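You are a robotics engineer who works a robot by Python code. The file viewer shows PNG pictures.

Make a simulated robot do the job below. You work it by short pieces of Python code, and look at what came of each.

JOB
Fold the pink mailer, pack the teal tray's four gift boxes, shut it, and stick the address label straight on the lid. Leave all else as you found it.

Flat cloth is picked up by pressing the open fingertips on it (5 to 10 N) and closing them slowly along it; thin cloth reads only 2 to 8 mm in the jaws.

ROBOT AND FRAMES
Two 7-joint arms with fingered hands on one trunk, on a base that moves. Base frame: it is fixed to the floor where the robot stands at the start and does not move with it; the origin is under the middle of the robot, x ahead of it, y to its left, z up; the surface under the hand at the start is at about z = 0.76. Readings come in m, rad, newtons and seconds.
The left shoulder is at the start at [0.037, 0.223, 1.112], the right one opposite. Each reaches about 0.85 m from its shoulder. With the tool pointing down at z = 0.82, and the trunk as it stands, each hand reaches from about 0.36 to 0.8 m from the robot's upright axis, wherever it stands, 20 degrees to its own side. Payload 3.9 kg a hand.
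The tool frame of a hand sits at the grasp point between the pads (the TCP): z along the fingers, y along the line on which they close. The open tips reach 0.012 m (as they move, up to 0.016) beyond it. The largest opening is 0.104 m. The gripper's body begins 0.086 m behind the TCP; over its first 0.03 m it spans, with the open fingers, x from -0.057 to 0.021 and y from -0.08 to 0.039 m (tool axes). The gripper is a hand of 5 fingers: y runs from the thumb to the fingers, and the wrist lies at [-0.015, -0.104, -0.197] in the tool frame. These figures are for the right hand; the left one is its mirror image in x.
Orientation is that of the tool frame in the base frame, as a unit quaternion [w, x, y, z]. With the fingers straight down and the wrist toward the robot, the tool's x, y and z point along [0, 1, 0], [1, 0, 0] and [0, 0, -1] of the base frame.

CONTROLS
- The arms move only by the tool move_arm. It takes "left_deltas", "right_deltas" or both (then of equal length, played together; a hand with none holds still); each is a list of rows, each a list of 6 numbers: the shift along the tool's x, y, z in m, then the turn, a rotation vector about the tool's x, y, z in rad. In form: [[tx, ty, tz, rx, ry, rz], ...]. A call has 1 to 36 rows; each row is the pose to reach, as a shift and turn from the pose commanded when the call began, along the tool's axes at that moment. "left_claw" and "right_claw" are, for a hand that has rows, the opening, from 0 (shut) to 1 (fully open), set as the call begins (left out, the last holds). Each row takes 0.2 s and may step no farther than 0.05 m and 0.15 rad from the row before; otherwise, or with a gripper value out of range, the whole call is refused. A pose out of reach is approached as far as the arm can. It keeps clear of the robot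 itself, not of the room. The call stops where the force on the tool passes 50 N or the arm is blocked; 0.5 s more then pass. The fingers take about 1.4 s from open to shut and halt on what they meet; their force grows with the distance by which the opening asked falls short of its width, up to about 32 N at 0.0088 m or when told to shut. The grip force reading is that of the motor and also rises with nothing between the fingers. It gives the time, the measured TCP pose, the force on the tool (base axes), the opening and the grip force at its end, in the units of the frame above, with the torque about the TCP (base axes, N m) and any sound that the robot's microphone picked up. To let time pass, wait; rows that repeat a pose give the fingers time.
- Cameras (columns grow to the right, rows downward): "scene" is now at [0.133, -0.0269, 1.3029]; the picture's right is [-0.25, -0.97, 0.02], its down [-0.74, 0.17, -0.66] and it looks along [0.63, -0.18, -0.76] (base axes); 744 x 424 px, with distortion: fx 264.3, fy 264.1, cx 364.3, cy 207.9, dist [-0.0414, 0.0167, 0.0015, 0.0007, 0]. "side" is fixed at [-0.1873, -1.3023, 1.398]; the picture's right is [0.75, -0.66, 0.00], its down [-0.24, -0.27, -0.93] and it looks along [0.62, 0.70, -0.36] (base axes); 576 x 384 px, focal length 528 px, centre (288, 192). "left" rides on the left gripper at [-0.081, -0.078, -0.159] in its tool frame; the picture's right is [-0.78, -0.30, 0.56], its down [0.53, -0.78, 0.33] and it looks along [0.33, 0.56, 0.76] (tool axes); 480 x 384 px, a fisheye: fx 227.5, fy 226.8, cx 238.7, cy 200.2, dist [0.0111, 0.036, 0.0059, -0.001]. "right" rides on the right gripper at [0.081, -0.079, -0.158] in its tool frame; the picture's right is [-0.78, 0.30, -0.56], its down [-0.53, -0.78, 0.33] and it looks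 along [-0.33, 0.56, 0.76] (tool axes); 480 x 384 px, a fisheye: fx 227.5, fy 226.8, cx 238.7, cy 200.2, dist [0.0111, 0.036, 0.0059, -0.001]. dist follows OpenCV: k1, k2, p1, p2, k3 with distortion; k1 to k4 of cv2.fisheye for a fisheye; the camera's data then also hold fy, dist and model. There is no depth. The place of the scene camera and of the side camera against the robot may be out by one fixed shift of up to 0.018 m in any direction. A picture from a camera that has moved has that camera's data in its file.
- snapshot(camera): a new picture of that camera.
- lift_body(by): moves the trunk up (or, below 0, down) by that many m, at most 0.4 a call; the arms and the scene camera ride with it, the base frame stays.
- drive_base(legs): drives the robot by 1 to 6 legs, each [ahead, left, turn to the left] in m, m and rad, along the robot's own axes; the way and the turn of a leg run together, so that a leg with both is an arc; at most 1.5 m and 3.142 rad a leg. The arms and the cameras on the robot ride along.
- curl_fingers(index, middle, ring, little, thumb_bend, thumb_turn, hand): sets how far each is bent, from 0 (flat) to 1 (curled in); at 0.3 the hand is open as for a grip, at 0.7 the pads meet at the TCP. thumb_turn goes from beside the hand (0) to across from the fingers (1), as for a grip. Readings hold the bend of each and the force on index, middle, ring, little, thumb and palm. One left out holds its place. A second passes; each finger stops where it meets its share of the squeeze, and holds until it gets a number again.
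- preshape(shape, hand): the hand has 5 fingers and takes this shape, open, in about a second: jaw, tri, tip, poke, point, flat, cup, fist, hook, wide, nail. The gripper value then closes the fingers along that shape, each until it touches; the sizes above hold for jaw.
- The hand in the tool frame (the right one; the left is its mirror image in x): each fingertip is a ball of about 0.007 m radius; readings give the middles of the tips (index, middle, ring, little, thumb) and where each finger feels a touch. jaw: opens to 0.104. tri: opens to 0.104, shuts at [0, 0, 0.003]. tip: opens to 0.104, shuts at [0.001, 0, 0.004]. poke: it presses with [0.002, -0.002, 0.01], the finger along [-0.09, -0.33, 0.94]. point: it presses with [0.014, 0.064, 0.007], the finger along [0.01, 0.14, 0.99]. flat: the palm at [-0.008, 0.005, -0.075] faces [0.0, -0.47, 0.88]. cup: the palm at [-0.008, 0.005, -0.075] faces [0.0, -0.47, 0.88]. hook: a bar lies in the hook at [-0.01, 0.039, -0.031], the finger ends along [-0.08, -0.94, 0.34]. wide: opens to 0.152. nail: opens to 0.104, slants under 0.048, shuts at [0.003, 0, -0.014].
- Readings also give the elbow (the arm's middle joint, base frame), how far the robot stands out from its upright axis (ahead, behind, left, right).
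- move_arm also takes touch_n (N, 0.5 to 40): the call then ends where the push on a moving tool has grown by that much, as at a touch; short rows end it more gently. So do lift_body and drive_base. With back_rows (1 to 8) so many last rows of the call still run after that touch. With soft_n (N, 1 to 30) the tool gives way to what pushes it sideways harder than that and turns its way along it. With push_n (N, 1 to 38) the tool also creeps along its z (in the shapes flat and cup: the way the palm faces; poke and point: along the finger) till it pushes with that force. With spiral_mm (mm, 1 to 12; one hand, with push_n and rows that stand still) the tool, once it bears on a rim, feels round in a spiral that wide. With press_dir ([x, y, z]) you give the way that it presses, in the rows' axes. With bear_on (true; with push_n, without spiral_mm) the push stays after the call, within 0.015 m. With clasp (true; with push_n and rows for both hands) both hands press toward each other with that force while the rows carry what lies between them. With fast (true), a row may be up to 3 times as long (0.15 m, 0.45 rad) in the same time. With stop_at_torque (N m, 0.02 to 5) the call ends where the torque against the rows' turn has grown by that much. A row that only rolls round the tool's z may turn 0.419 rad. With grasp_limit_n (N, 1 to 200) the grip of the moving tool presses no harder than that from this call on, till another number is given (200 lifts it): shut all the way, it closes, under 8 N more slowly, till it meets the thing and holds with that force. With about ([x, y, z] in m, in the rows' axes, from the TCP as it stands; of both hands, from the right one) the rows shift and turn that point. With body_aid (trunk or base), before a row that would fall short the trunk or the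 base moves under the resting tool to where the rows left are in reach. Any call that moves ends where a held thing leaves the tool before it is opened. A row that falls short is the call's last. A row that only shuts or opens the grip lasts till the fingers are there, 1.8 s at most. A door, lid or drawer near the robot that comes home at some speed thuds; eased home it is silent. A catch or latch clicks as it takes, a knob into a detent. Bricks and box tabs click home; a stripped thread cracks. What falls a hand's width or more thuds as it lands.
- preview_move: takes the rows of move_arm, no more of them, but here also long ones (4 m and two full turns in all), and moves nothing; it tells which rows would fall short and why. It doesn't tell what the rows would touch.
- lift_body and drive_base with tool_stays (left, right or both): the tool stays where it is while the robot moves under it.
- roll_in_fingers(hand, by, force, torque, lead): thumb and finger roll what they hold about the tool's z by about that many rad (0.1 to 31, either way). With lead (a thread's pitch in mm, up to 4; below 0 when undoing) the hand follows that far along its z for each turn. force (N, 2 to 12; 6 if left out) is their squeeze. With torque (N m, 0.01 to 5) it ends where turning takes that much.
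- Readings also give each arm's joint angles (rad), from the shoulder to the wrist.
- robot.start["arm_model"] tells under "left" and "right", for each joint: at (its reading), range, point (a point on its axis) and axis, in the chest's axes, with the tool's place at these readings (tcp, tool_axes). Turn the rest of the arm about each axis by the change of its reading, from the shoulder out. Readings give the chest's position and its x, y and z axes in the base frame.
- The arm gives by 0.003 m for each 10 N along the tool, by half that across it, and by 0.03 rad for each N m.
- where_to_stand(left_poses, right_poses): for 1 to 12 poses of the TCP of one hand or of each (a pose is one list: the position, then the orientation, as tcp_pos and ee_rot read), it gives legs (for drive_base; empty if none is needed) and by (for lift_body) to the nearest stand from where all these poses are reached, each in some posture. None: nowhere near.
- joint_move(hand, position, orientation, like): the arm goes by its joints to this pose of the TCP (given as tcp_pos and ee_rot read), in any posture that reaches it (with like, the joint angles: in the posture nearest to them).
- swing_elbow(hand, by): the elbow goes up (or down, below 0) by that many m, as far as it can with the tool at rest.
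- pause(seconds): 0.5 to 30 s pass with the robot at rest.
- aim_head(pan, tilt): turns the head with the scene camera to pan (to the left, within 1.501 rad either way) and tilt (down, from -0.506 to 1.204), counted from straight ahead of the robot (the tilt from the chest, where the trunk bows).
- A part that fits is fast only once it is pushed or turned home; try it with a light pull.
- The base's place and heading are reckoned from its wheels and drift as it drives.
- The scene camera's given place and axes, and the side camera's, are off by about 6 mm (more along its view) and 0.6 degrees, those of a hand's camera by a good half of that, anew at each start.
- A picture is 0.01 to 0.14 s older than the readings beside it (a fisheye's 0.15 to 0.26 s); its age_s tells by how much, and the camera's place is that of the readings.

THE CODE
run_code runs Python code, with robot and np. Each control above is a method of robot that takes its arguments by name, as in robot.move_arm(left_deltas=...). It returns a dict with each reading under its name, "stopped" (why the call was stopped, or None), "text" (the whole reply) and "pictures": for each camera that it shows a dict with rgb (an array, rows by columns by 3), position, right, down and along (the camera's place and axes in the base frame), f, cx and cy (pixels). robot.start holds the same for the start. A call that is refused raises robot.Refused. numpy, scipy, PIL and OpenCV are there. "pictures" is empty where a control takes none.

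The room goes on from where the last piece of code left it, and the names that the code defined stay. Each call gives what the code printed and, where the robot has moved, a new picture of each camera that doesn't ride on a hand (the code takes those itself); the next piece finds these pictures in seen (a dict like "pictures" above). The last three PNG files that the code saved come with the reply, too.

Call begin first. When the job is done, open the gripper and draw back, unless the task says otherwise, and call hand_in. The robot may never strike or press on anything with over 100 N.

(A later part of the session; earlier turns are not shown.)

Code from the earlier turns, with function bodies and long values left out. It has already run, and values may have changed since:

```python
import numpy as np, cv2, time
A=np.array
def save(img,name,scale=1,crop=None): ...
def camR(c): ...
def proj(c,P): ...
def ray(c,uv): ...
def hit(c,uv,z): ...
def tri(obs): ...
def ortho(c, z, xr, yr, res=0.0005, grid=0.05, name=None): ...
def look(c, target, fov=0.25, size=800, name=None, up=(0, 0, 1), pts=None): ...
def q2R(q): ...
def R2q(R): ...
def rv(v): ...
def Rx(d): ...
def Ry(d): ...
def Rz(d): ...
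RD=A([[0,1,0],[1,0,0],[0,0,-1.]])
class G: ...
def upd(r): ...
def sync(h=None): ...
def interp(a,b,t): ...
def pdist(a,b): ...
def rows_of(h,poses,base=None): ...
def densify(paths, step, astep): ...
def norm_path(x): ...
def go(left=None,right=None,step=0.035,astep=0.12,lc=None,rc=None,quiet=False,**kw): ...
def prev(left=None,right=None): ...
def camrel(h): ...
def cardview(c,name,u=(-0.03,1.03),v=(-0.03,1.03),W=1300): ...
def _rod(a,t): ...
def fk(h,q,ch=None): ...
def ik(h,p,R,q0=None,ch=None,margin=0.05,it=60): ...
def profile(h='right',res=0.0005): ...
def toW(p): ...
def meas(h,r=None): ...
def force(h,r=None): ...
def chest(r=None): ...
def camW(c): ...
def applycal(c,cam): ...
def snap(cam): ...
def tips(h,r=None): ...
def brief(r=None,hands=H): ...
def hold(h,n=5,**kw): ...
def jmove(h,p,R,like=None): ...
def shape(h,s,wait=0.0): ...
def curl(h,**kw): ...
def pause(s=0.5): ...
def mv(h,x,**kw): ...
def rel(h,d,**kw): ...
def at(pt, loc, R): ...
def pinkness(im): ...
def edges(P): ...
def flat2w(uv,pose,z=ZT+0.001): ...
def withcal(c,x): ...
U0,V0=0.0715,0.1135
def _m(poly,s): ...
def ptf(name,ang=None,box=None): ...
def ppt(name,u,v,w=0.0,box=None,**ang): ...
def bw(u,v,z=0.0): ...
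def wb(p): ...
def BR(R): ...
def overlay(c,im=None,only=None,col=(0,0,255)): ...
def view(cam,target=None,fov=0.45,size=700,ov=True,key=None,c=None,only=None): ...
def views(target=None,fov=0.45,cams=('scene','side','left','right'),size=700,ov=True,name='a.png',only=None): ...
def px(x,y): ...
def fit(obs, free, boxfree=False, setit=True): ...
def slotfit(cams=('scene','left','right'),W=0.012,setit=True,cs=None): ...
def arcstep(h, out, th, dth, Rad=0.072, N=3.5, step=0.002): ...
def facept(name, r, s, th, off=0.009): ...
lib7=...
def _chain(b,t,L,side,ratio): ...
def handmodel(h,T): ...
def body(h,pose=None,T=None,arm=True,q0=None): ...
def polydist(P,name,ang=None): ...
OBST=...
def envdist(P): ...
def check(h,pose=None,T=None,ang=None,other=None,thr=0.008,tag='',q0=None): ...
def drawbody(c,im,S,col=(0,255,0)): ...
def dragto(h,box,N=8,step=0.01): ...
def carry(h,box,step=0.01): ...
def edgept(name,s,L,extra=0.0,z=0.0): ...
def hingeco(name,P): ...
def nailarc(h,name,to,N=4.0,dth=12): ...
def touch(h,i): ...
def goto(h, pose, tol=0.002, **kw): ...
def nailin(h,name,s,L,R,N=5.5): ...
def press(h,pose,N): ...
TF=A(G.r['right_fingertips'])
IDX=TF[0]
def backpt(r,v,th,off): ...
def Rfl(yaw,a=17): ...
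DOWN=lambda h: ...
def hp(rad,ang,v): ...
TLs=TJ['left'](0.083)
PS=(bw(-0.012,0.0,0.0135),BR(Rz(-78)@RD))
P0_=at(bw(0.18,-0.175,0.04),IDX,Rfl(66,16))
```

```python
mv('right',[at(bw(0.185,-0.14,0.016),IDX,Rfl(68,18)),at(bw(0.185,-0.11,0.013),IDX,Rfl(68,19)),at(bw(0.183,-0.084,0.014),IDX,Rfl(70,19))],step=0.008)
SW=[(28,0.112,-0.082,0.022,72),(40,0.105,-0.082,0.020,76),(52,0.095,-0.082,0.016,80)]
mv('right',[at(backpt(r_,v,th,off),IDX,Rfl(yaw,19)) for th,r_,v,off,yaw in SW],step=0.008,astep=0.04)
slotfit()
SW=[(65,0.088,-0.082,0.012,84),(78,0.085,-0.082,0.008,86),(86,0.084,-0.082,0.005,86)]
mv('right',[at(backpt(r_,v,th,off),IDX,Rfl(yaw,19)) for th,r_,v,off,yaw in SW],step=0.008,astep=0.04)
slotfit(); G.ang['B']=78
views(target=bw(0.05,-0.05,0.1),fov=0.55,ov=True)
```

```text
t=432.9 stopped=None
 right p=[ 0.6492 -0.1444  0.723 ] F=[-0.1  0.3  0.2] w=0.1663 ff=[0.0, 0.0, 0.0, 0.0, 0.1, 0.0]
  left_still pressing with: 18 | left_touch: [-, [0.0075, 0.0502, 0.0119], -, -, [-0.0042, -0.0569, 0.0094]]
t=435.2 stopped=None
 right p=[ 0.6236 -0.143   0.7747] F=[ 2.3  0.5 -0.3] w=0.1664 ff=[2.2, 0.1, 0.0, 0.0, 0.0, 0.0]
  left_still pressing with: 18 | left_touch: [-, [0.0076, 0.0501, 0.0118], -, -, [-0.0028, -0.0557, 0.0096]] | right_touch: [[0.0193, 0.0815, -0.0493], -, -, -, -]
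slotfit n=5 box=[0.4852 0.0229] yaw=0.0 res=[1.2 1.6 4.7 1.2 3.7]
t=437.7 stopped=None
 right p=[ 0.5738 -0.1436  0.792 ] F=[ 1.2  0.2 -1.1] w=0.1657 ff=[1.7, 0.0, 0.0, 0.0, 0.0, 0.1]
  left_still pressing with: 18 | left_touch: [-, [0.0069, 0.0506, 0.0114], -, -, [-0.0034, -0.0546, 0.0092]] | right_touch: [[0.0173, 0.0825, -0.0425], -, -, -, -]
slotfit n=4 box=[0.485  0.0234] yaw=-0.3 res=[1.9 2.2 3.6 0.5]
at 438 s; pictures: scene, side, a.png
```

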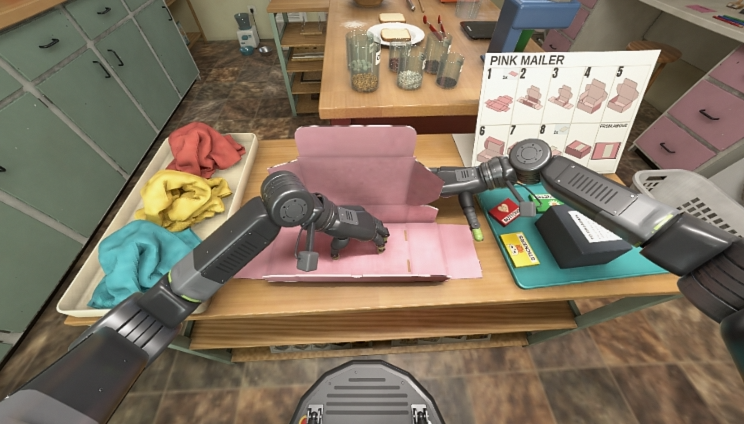

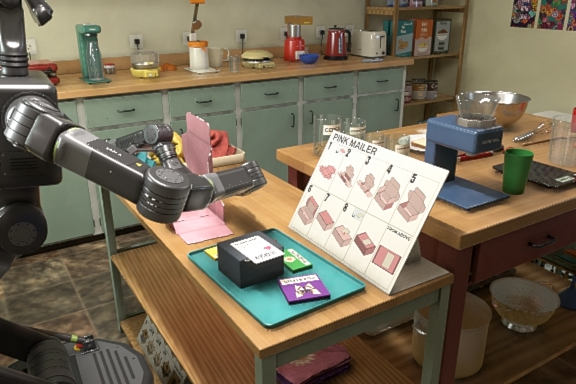

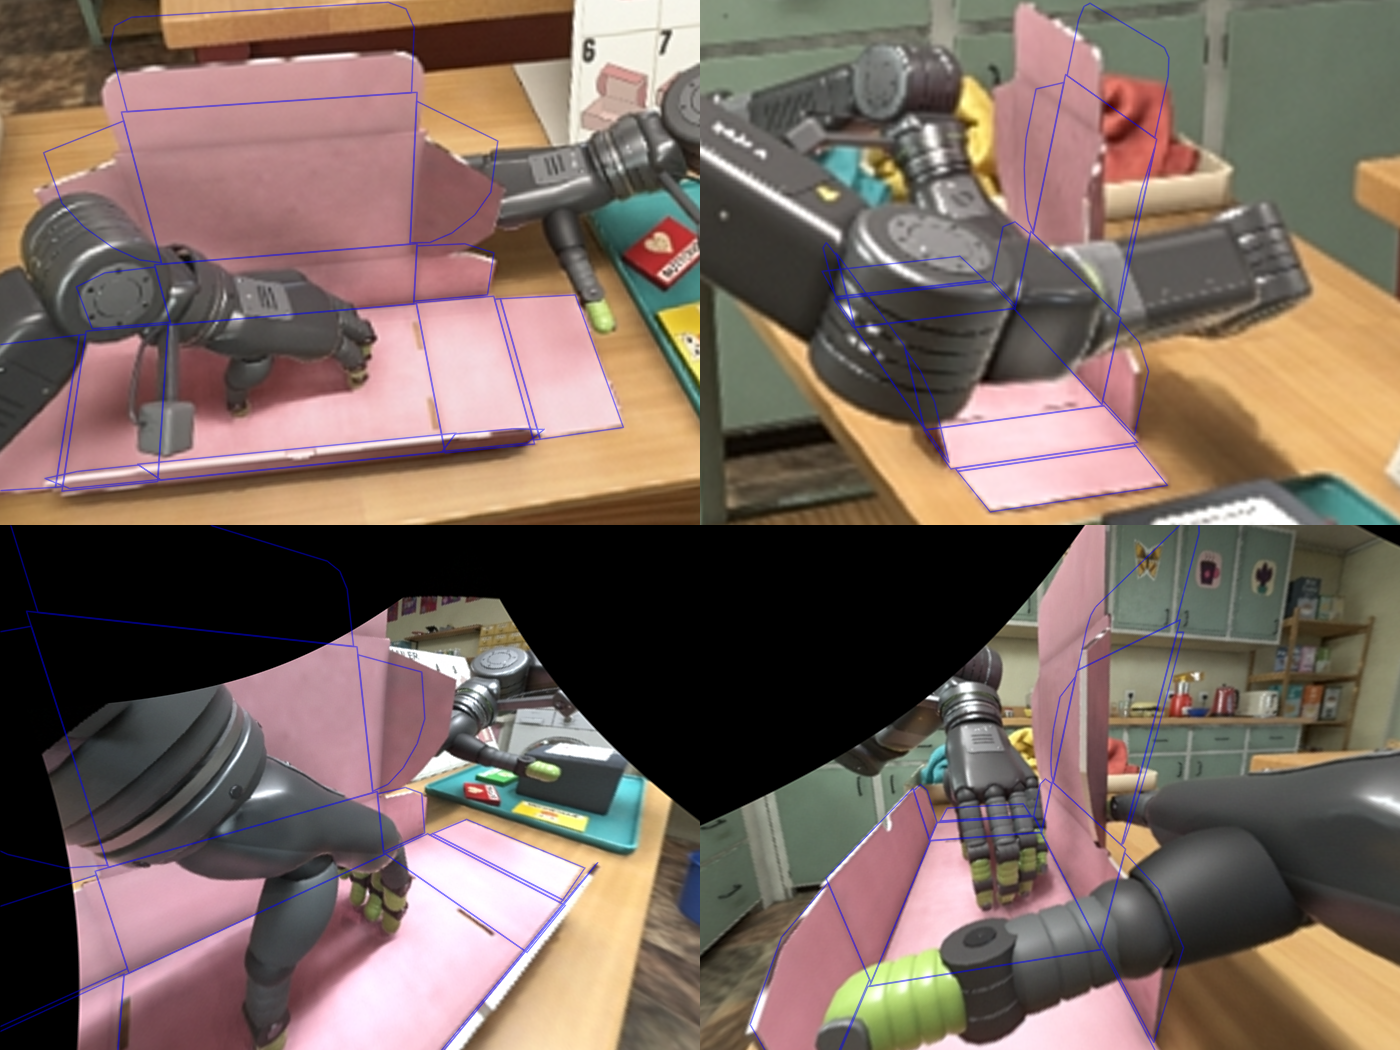

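```python
SW=[(70,0.086,-0.082,0.012,84),(55,0.09,-0.082,0.018,82),(42,0.095,-0.09,0.026,80)]
mv('right',[at(backpt(r_,v,th,off),IDX,Rfl(yaw,19)) for th,r_,v,off,yaw in SW],step=0.01,astep=0.04)
G.ang.update(B=50,lid=3)
sync('left'); rel('left',(0,0,0.03),quiet=True,step=0.008); rel('left',(-0.01,0,0.07),quiet=True)
goto('left',(A([0.40,0.05,0.90]),Rz(-20)@RD))
r=upd(robot.drive_base(legs=[[-0.02,0,0]],tool_stays='both')); sync()
curl('left',thumb_bend=0.1,thumb_turn=0.5); curl('left',thumb_bend=0.1,thumb_turn=0.5); print(G.r['left_fingertips'])
slotfit()
views(target=bw(0.05,-0.0,0.08),fov=0.55,ov=True)
TLh=A(G.r['left_fingertips'])
RH=BR(Rz(-5)@Ry(-7)@RD); PH=at(bw(-0.034,-0.068,0.0105),TLh[1],RH); bl=body('left',PH,TLh)
check('left',PH,TLh,ang={'B':131,'lid':6},thr=0.02)
def Rsup(yaw,a,rho):
    p=np.radians(44-a); return BR(Rz(yaw)@rv(A([np.cos(p),0,-np.sin(p)])*np.radians(rho))@Ry(-a)@RD)
SW2=[(50,0.085,-0.08,0.018,84,0),(65,0.075,-0.078,0.013,88,10),(80,0.068,-0.075,0.011,92,22),(95,0.063,-0.075,0.009,94,35),(110,0.062,-0.075,0.009,94,38),(120,0.061,-0.075,0.009,94,38),(131,0.061,-0.075,0.009,94,38)]
for th,r_,v,off,yaw,rho in SW2:
    check('right',at(backpt(r_,v,th,off),IDX,Rsup(yaw,19,rho)),TF,other=bl,tag=th,ang={'B':th},thr=0.008)
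```

```text
t=440.3 stopped=None
 right p=[ 0.6412 -0.1517  0.7528] F=[-0.2  0.1 -0.2] w=0.1653 ff=[0.0, 0.1, 0.0, 0.0, 0.0, 0.0]
  left_still pressing with: 18 | left_touch: [-, [0.0079, 0.0502, 0.0121], -, -, [-0.0028, -0.055, 0.0096]]
!! left off by 0.0101 m 0.015 rad
[[-0.0056, 0.0484, 0.0042], [0.0107, 0.0486, 0.0044], [0.0269, 0.0487, 0.0003], [0.0429, 0.051, -0.0149], [-0.0213, -0.076, -0.0066]]
slotfit n=6 box=[0.4853 0.0219] yaw=0.1 res=[0.3 0.3 1.6 2.  1.6 2. ]
 left ik 0mm 0.00 [ 0.7  0.2 -1.3  2.1 -0.1 -1.8  1.2]  table[middle3 3,index3 3,ring3 7] base[middle3 1,index3 1,ring3 5,middle2 19] F[palm 17] lid[ring1 13,middle1 14,little1 15,index1 17]
50 right ik 0mm 0.00 [ 1.   0.5 -1.   0.9  2.  -1.2 -1.5]  lid[index2 -7,index1 -0,index3 0,middle1 6] dR[index2 -7,index1 -7,middle1 6,middle2 6] other[thumb3-index1 135]
65 right ik 0mm 0.00 [ 1.   0.6 -1.   1.   2.  -1.2 -1.3]  B[index3 5] lid[index2 -3,index1 -1,index3 1] dR[index2 -3,index1 -2] other[index3-middle1 124]
80 right ik 0mm 0.00 [ 1.   0.6 -1.   1.1  2.1 -1.3 -1.1]  B[index3 2] lid[index3 3,index2 5,index1 7] dR[index2 6,index1 7] other[index3-middle1 103]
95 right ik 0mm 0.00 [ 1.   0.6 -1.1  1.2  2.1 -1.3 -0.9]  B[index3 0] lid[index3 4] other[index3-middle1 84]
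110 right ik 0mm 0.00 [ 1.   0.7 -1.1  1.2  2.1 -1.3 -0.8]  B[index3 0] lid[index3 5] other[index3-middle1 68]
120 right ik 0mm 0.00 [ 1.   0.7 -1.1  1.3  2.1 -1.3 -0.8]  B[index3 0] lid[index3 6] other[index3-middle1 58]
131 right ik 0mm 0.00 [ 0.9  0.7 -1.1  1.3  2.1 -1.2 -0.8]  B[index3 0,middle3 5] lid[index3 6] other[index3-middle2 48]
at 449 s; pictures: scene, side, a.png
```

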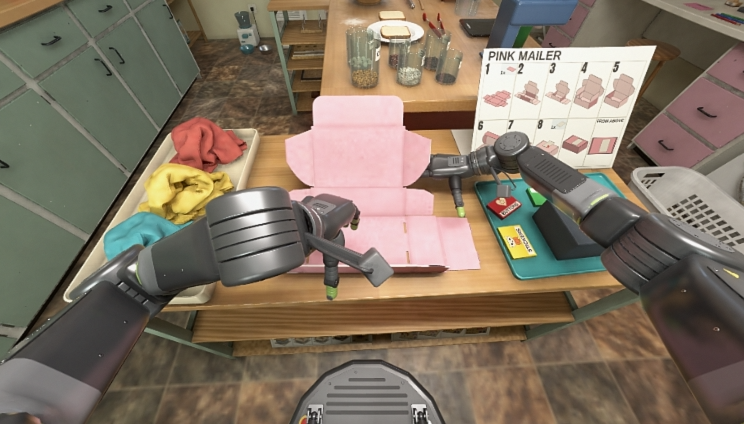

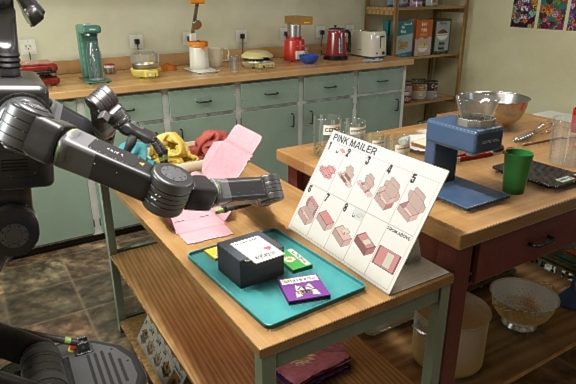

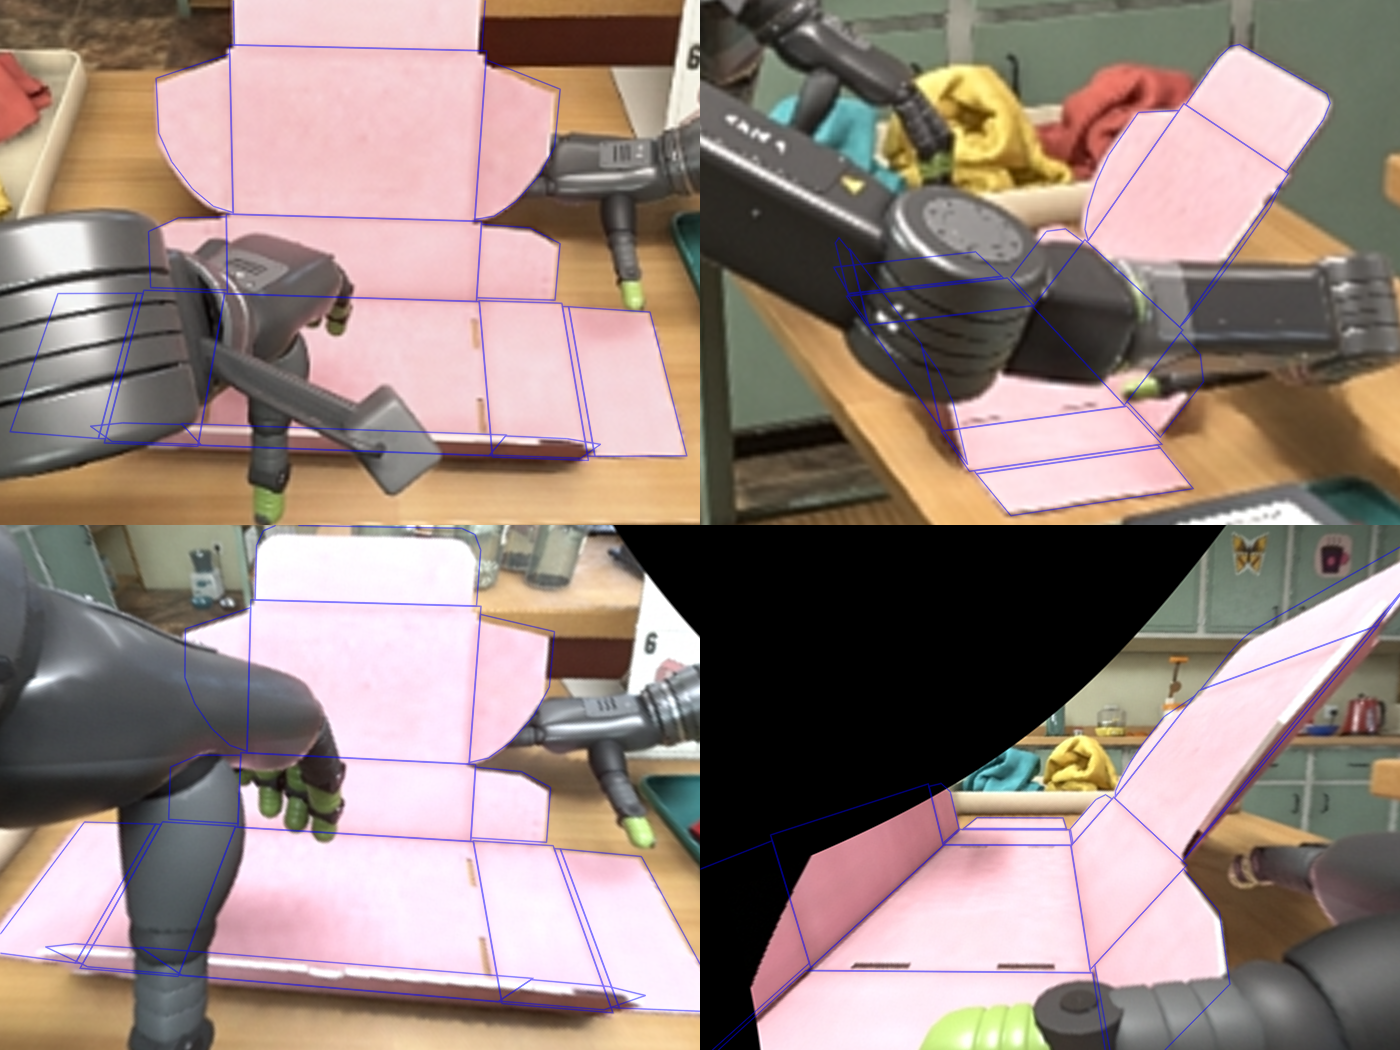

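```python
G.ang['F']=74
goto('left',[(PH[0]+A([0,0,0.11]),PH[1]),(PH[0]+A([0,0,0.02]),PH[1])]); mv('left',(PH[0]+A([0,0,0.003]),PH[1]),quiet=True)
r=hold('left',8,push_n=13,bear_on=True,press_dir=DOWN('left')); sync('left'); brief(hands=['left']); print(wb(tips('left')))
assert not r['stopped']
sync('right')
mv('right',[at(backpt(r_,v,th,off),IDX,Rsup(yaw,19,rho)) for th,r_,v,off,yaw,rho in SW2[:5]],step=0.008,astep=0.05)
print(wb(tips('right')))
slotfit(); G.ang['B']=105
views(target=bw(0.03,-0.03,0.08),fov=0.55,ov=True)
```

```text
t=454.0 stopped=None
 left p=[ 0.4008 -0.0533  0.7666] F=[-2.8  0.3 12.7] w=0.1231 ff=[0.7, 11.5, 0.1, 0.0, 0.0, 0.0]
  left_mean force: [-1.67, 1.19, 10.16] | left_still pressing with: 13 | left_touch: [[-0.0056, 0.0478, 0.0102], [0.0097, 0.0492, 0.0098], -, -, -] | right_mean force: [-0.07, 0.05, -0.13]
[[-0.0368 -0.085   0.0094]
 [-0.0363 -0.0671  0.0118]
 [-0.0342 -0.0526  0.0133]
 [-0.0327 -0.0367  0.0287]
 [-0.1623 -0.1416  0.0234]]
t=458.8 stopped=None
 right p=[ 0.5074 -0.1334  0.7794] F=[ 2.6 -1.   2. ] w=0.1679 ff=[2.3, 0.0, 0.0, 0.1, 0.1, 0.0]
  left_still pressing with: 13 | left_touch: [[-0.0088, 0.0534, 0.0104], [0.0105, 0.0497, 0.0085], -, -, -] | right_touch: [[0.0148, 0.0814, -0.0379], -, -, -, -]
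[[ 0.0665 -0.0719  0.0712]
 [ 0.0792 -0.0685  0.0493]
 [ 0.0993 -0.0797  0.0434]
 [ 0.1113 -0.1108  0.0324]
 [-0.0391 -0.204   0.1428]]
slotfit n=3 box=[0.4846 0.0242] yaw=1.3 res=[3.  2.2 5.1]
at 459 s; pictures: scene, side, a.png
```

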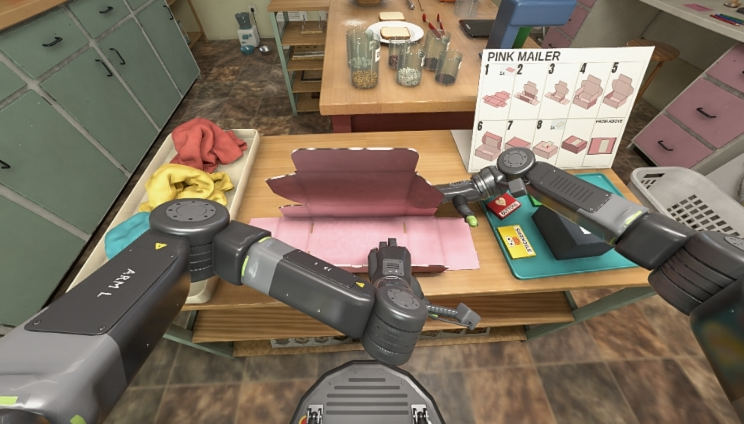

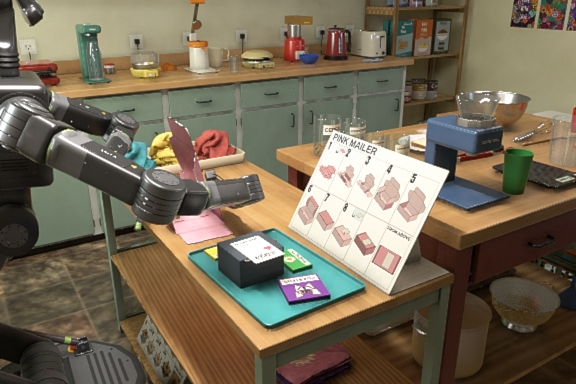

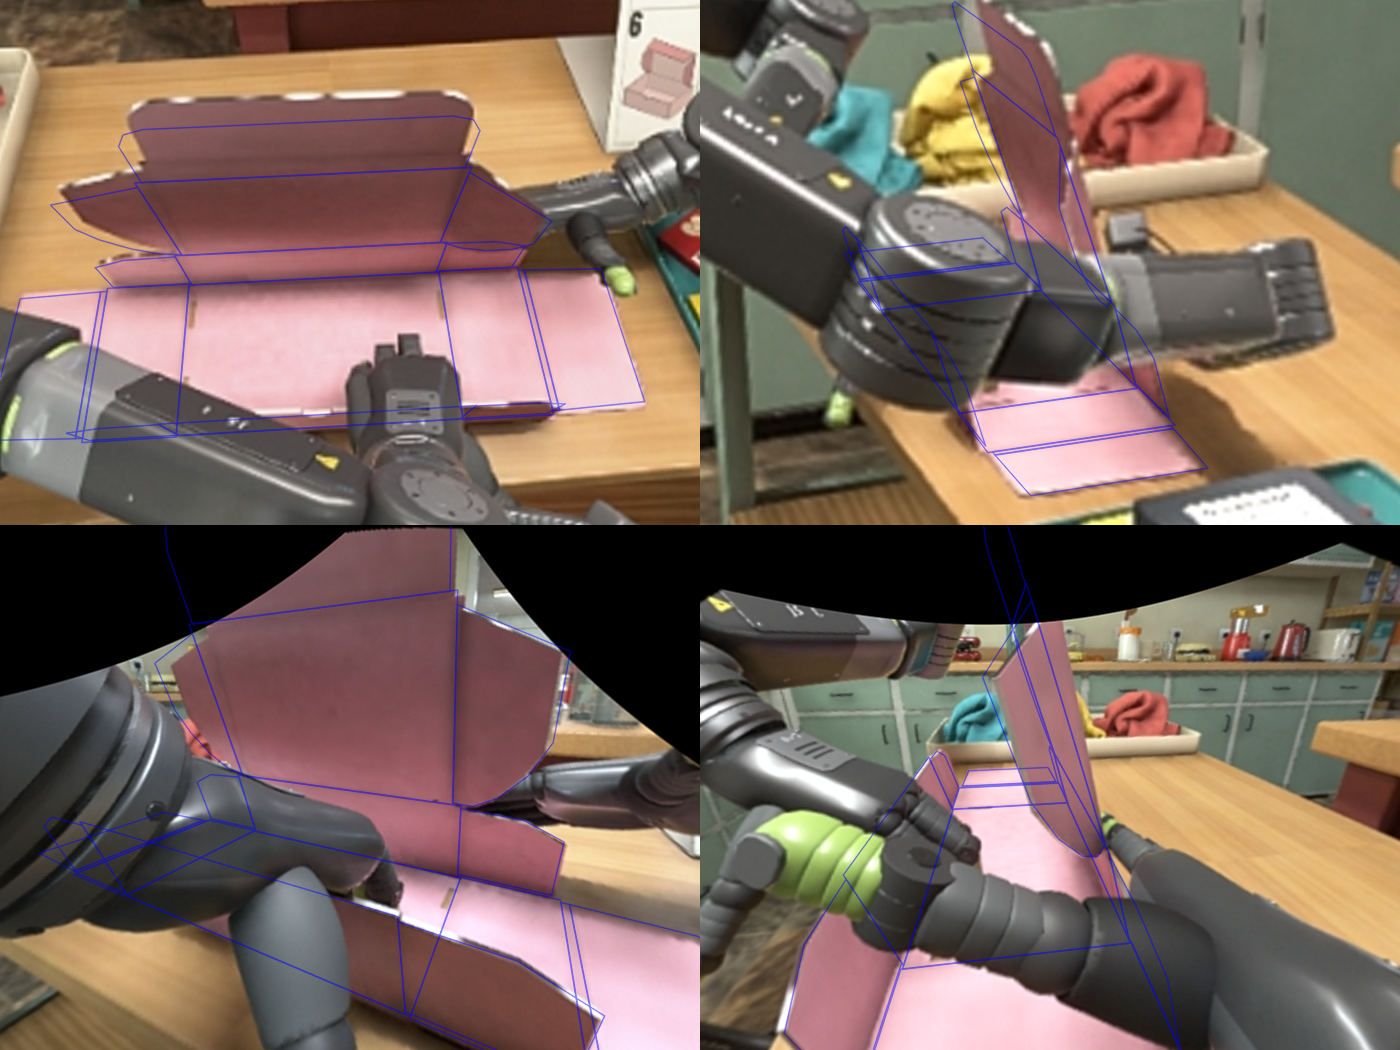

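```python
lib7=lib7.replace("        q,e1,e2,pts=ik(h,p,R,q0=q0,it=40); info=(q,e1,e2)","        q,e1,e2,pts=ik(h,p,R,q0=q0,it=(12 if (pose is None or G.nonull) else 40)); info=(q,e1,e2)")
open('/workdir/runs/start0/lib7.py','w').write(lib7); G.nonull=False
i=lib7.index('def body('); j=lib7.index('def polydist('); exec(lib7[i:j])
print(G.r['left_joint angles'])
for B in (120,131): check('left',ang={'B':B,'lid':6},thr=0.04)
```

```text
[1.199, 0.155, -1.82, 2.08, 0.258, -1.775, 1.84]
 left ik 0mm 0.00 [ 1.2  0.2 -1.8  2.1  0.3 -1.8  1.8]  table[index3 3,middle3 4,ring3 4,little3 20] base[index3 1,middle3 2,ring3 3,little3 18] F[palm 14,index1 23,index3 26,little1 27] tuck[forearm 26] eFR[palm 28,index1 33,index3 34,index2 39] oR[index3 20,index2 30,middle3 37]
 left ik 0mm 0.00 [ 1.2  0.2 -1.8  2.1  0.3 -1.8  1.8]  table[index3 3,middle3 4,ring3 4,little3 20] base[index3 1,middle3 2,ring3 3,little3 18] F[palm 14,index1 23,index3 26,little1 27] lid[ring1 18,middle1 19,little1 20,middle2 22] tuck[forearm -15,wrist 30,palm 34,little1 38] eFR[palm 28,index1 33,index3 34,index2 39] oR[index3 20,index2 30,middle3 37] dR[index1 28,palm 32,middle1 37,middle2 37]
at 459 s; pictures: none, as the robot has not moved
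```

```python
mv('right',[at(backpt(0.059,-0.075,th,0.009),IDX,Rsup(94,19,40)) for th in (120,129,137)],step=0.008,astep=0.05)
print(wb(tips('right'))); brief(hands=['left'])
G.ang['B']=128
views(target=bw(0.0,-0.03,0.08),fov=0.55,ov=True)
```

```text
t=460.6 stopped=None
 right p=[ 0.4845 -0.1305  0.7677] F=[2.  1.2 2.9] w=0.1649 ff=[3.9, 0.2, 0.1, 0.0, 0.1, 0.0]
  left_still pressing with: 13 | left_touch: [[-0.009, 0.0538, 0.0103], [0.0104, 0.0489, 0.0089], -, -, -] | right_touch: [[0.0146, 0.0964, -0.0211], [-0.0076, 0.1024, -0.0132], -, -, -]
[[ 0.0356 -0.0728  0.0544]
 [ 0.0538 -0.068   0.0372]
 [ 0.0755 -0.0803  0.03  ]
 [ 0.0867 -0.1115  0.0185]
 [-0.0619 -0.2031  0.1325]]
t=460.6 stopped=None
 left p=[ 0.4003 -0.0542  0.765 ] F=[-2.5 -0.  12.3] w=0.1249 ff=[6.8, 5.7, 0.0, 0.1, 0.1, 0.0]
  left_still pressing with: 13 | left_touch: [[-0.009, 0.0538, 0.0103], [0.0104, 0.0489, 0.0089], -, -, -] | right_touch: [[0.0146, 0.0964, -0.0211], [-0.0076, 0.1024, -0.0132], -, -, -]
at 461 s; pictures: scene, side, a.png
```

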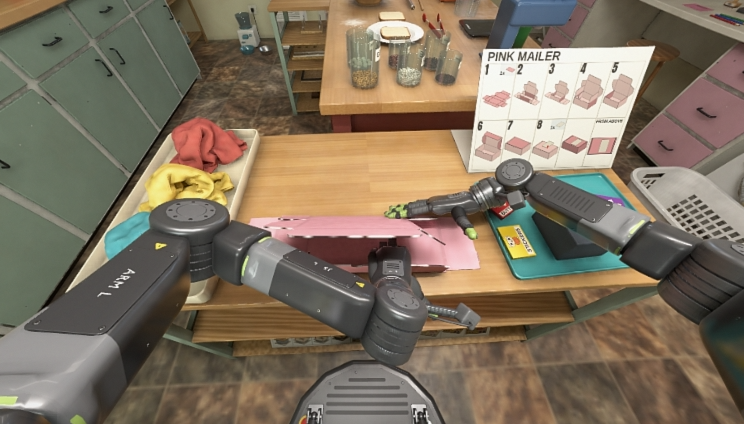

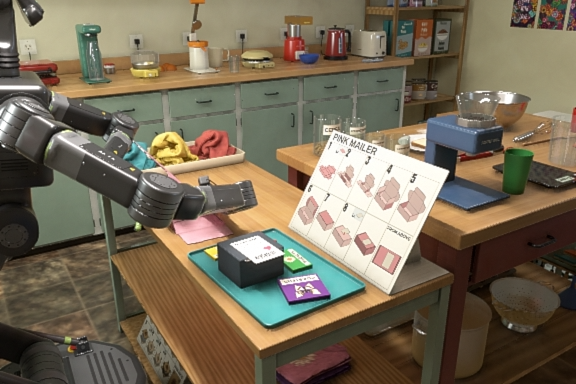

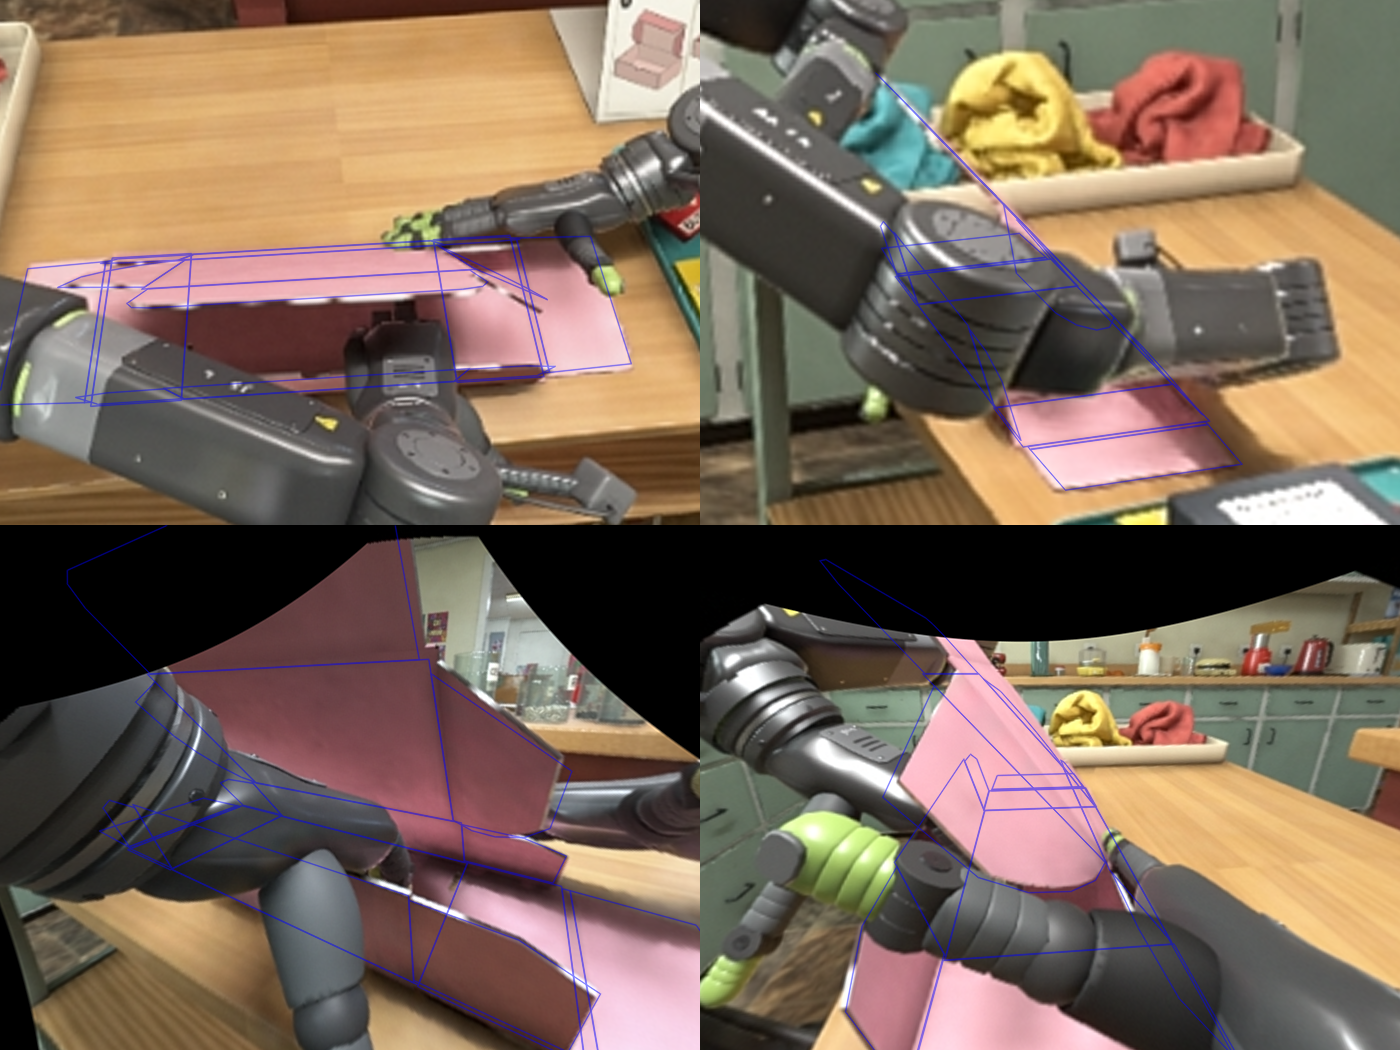

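```python
mv('right',at(backpt(0.059,-0.075,140,0.009),IDX,Rsup(94,19,40)),step=0.003)
mv('right',[at(backpt(0.061,-0.075,th,0.009),IDX,Rsup(94,19,rho)) for th,rho in ((125,38),(110,36),(95,30),(80,20),(68,10))],step=0.008,astep=0.05)
rel('right',(0,-0.09,0.04),quiet=True)
goto('right',[(A([0.56,-0.24,0.92]),Rz(70)@RD)])
shape('right','jaw')
goto('right',[(A([0.48,-0.20,0.92]),Rz(50)@RD)])
sync('left'); rel('left',(0,0,0.025),quiet=True,step=0.008); rel('left',(-0.005,0,0.08),quiet=True)
goto('left',(A([0.44,0.22,0.92]),Rz(-45)@RD))
G.ang.update(B=86,lid=3); slotfit()
views(target=bw(0.0,0,0.08),fov=0.55,ov=True)
```

```text
t=461.5 stopped=None
 right p=[ 0.4822 -0.1304  0.7653] F=[3.2 1.1 4.2] w=0.1673 ff=[1.3, 3.9, 0.1, 0.0, 0.0, 0.0]
  left_still pressing with: 13 | left_touch: [[-0.0094, 0.054, 0.0087], [0.0117, 0.0497, 0.0091], -, -, -] | right_touch: [[0.0131, 0.0984, -0.0256], [-0.0111, 0.1047, -0.0164], -, -, -]
t=465.8 stopped=None
 right p=[ 0.5929 -0.1315  0.7591] F=[ 0.2  0.1 -0.1] w=0.1657 ff=[0.0, 0.0, 0.0, 0.0, 0.0, 0.0]
  left_still pressing with: 13 | left_touch: [[-0.0088, 0.055, 0.0091], [0.0107, 0.0514, 0.008], -, -, -]
!! left off by 0.0069 m 0.028 rad
slotfit n=12 box=[0.4851 0.0236] yaw=0.2 res=[2.  2.6 1.9 2.2 3.8 1.8 2.7 0.4 0.9 1.9 1.9 3.2]
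at 479 s; pictures: scene, side, a.png
```

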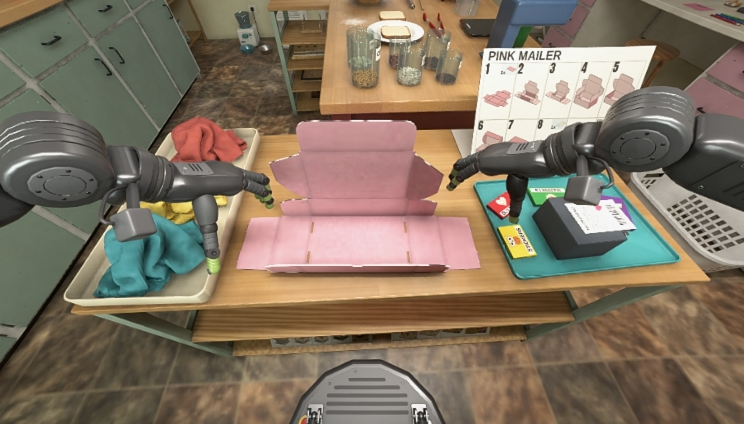

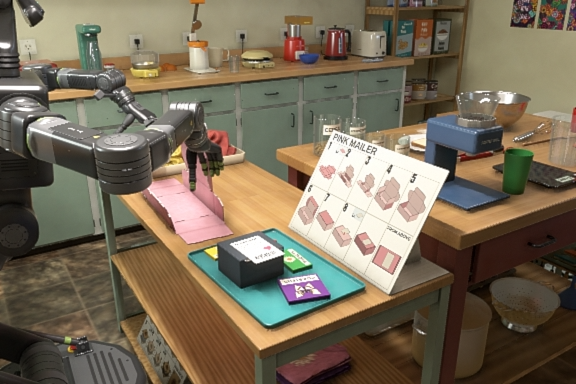

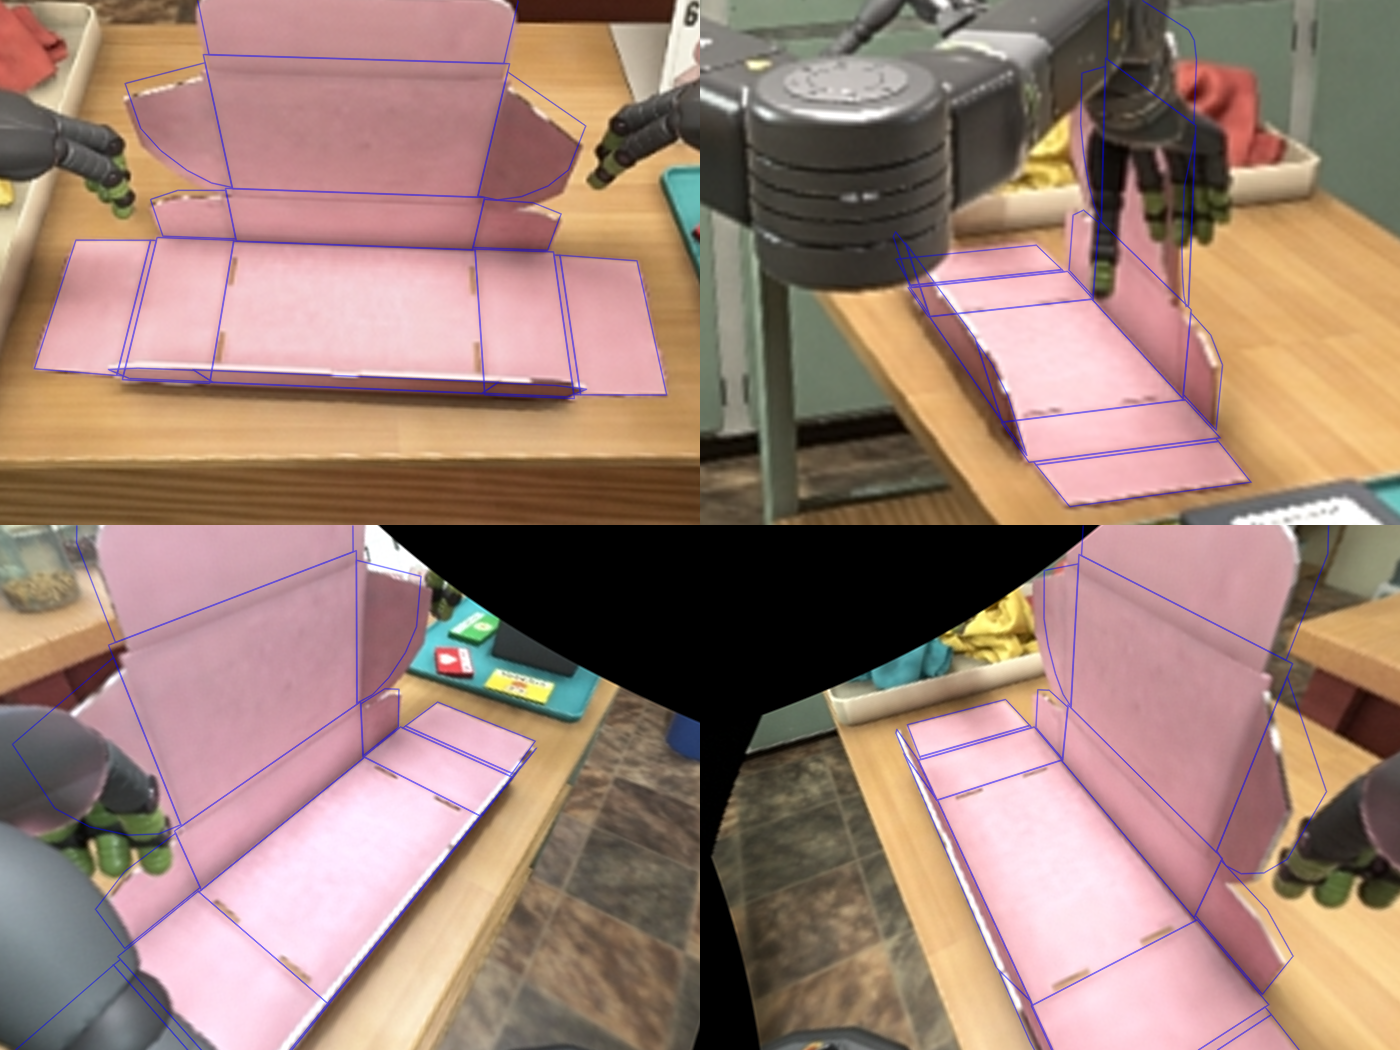

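```python
fit([('eBR',0.126,-0.18,559,216),('eBR',0.126,-0.18,1283,966),('eBL',0.126,0.18,153,206),('eBL',0.126,0.18,108,906),('eBR',0.126,-0.18,397,695),('dR',0.257,-0.167,580,146),('dR',0.257,-0.167,1292,812),('dL',0.257,0.167,127,99),('lid',0.285,0.105,1079,562),('lid',0.285,-0.105,1272,674),('lid',0.285,0.105,122,652),('F',-0.133,0,344,375),('eFL',-0.124,0.18,109,369),('eFR',-0.124,-0.18,585,389)],['B','lid','dR','dL','F'])
print(G.ang)
```

```text
fit {'B': np.float64(92.1), 'lid': np.float64(-0.9), 'dR': np.float64(32.6), 'dL': np.float64(2.6), 'F': np.float64(74.6)} [0.4851 0.0236 0.0041] res [  2.5   2.7   2.9  -6.4  -4.4  -2.   -8.5   7.6   5.7  -4.6   4.   -1.4  -1.  -10.7  -7.   -1.7 -14.8  -6.1   0.9  -5.3  -0.6  -0.3   0.7   1.3  -1.1  -0.8
   1.1  -1. ]
{'base': 0, 'F': 74.64014951271047, 'B': 92.09914945987617, 'lid': -0.9315933752695834, 'tuck': 0.0, 'eFL': 0.0, 'eBL': 0.0, 'oL': 0.0, 'sL': 0.0, 'iL': 0.0, 'dL': 2.6286826913078563, 'eFR': 0.0, 'eBR': 0.0, 'oR': 0.0, 'sR': 0.0, 'iR': 0.0, 'dR': 32.55293562797085}
at 479 s; pictures: none, as the robot has not moved
```

```python
G.ang.update(B=91,lid=0,dR=30,dL=2,F=74.6)
shape('left','jaw'); hold('left',4,left_claw=0.8)
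shape('right','point'); curl('right',index=0.0); pause(1.0); TP=A(G.r['right_fingertips']); print(TP); IP=TP[0]
PS=(bw(0.004,0.095,0.0135),BR(Rz(-78)@RD)); bl=body('left',PS,TLs)
check('left',PS,TLs,ang={'F':131},thr=0.02)
for th in (75,100,131):
    check('right',at(facept('F',0.059,0.03,th),IP,Rfl(25,3)),TP,other=bl,tag=th,ang={'F':th},thr=0.012)
def earpt(name,th,r=0.05,hgt=0.042,off=0.0095):
    s=-(U0+hgt) if name[1]=='F' else U0+hgt
    return facept(name,r,s,th,off)
G.ang['F']=86
for th,yaw in ((0,45),(45,50),(90,65),(128,78)):
    check('right',at(earpt('eFR',th),IP,Rfl(yaw,5)),TP,other=bl,tag=('eFR',th),ang={'eFR':th},thr=0.012)
G.ang['eFR']=83
for th,yaw in ((0,100),(45,90),(90,80),(128,70)):
    check('right',at(earpt('eBR',th),IP,Rfl(yaw,12)),TP,other=bl,tag=('eBR',th),ang={'eBR':th},thr=0.012)
G.ang.update(eFR=0,F=74.6)
```

```text
[[ 0.0124  0.0977 -0.0264]
 [-0.0095 -0.0076 -0.0573]
 [-0.0248 -0.0085 -0.0632]
 [-0.037  -0.0098 -0.066 ]
 [ 0.0177  0.0312 -0.0278]]
 left ik 0mm 0.00 [ 1.2  0.8 -1.5  1.8  1.6 -0.8 -0.5]  table[index3 2,middle3 2,thumb3 2,ring3 6] base[index3 -0,middle3 -0,ring3 4,middle2 16] B[little1 4,little2 4,little3 5,ring1 18] lid[little1 4,little2 4,palm 7,ring1 18] eFL[thumb2 8,thumb3 13,thumb1 15] oL[thumb3 0] dL[palm 9,little1 17]
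75 right ik 5mm 0.01 [ 0.9  0.4 -1.7  2.5  0.1 -1.7  1.4]  F[index3 0,index2 4] other[index3-index1 88]
100 right ik 0mm 0.00 [ 1.   0.5 -1.7  2.4  0.2 -1.7  1.4]  F[index3 0,index2 10] other[index3-index1 63]
131 right ik 0mm 0.00 [ 1.   0.5 -1.6  2.4  0.2 -1.6  1.3]  F[index3 0] other[index3-index1 33]
('eFR', 0) right ik 0mm 0.00 [ 0.9  1.5 -1.5  2.4  0.5 -0.5  0.6]  eFR[index3 1,index2 4] other[index3-index2 209]
('eFR', 45) right ik 0mm 0.00 [ 1.   1.4 -1.5  2.3  0.9 -0.5  0.2]  eFR[index3 1,index2 7] other[index3-middle1 186]
('eFR', 90) right ik 0mm 0.00 [ 1.1  1.2 -1.4  2.1  1.5 -0.6 -0.4]  eFR[index3 1,index2 8] other[index3-middle1 148]
('eFR', 128) right ik 0mm 0.00 [ 1.1  1.1 -1.4  1.9  1.7 -0.8 -0.7]  eFR[index3 1,index2 7] other[index3-middle1 120]
('eBR', 0) right ik 0mm 0.00 [ 1.2  0.6 -1.1  0.8  2.1 -1.5 -1.7]  eBR[index3 1,index2 4] other[index3-middle1 187]
('eBR', 45) right ik 0mm 0.00 [ 1.   0.9 -1.1  1.3  2.1 -1.2 -1.5]  eBR[index3 1,index2 8] other[index3-middle1 173]
('eBR', 90) right ik 0mm 0.00 [ 1.   1.  -1.2  1.6  2.  -0.9 -1.2]  eBR[index3 1,index2 11] other[index3-middle1 140]
('eBR', 128) right ik 0mm 0.00 [ 1.   1.  -1.3  1.8  1.8 -0.6 -0.8]  eBR[index3 1,index2 10] other[index3-middle1 107]
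at 489 s; pictures: scene, side
```

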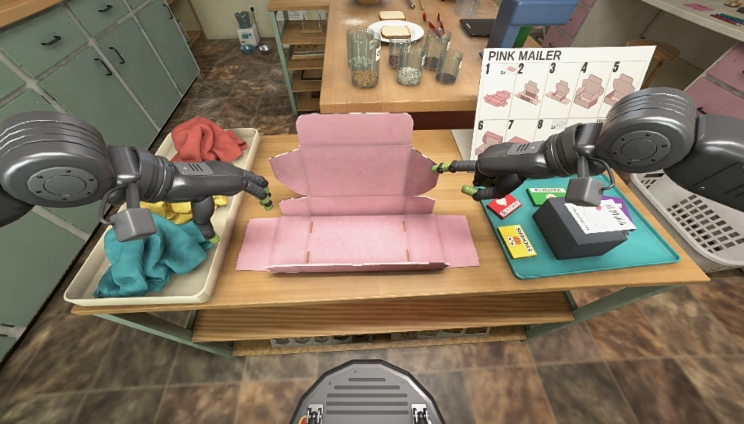

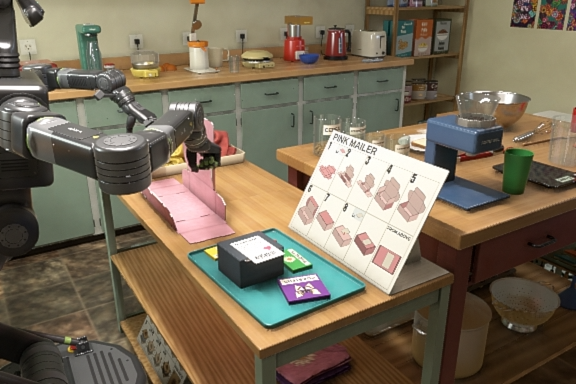

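```python
print(G.r['right_finger forces'])
sync(); rel('right',(-0.04,-0.03,0.0),quiet=True)
r=upd(robot.drive_base(legs=[[-0.03,0,0]],tool_stays='both')); sync()
slotfit()
views(target=bw(0.0,0,0.08),fov=0.55,ov=True)
```

```text
[0.0, 0.0, 0.0, 0.0, 0.1, 0.1]
slotfit n=12 box=[0.4888 0.0251] yaw=1.3 res=[2.9 1.7 2.  1.6 4.7 1.6 3.2 1.2 1.1 2.4 1.6 3.2]
at 491 s; pictures: scene, side, a.png
```

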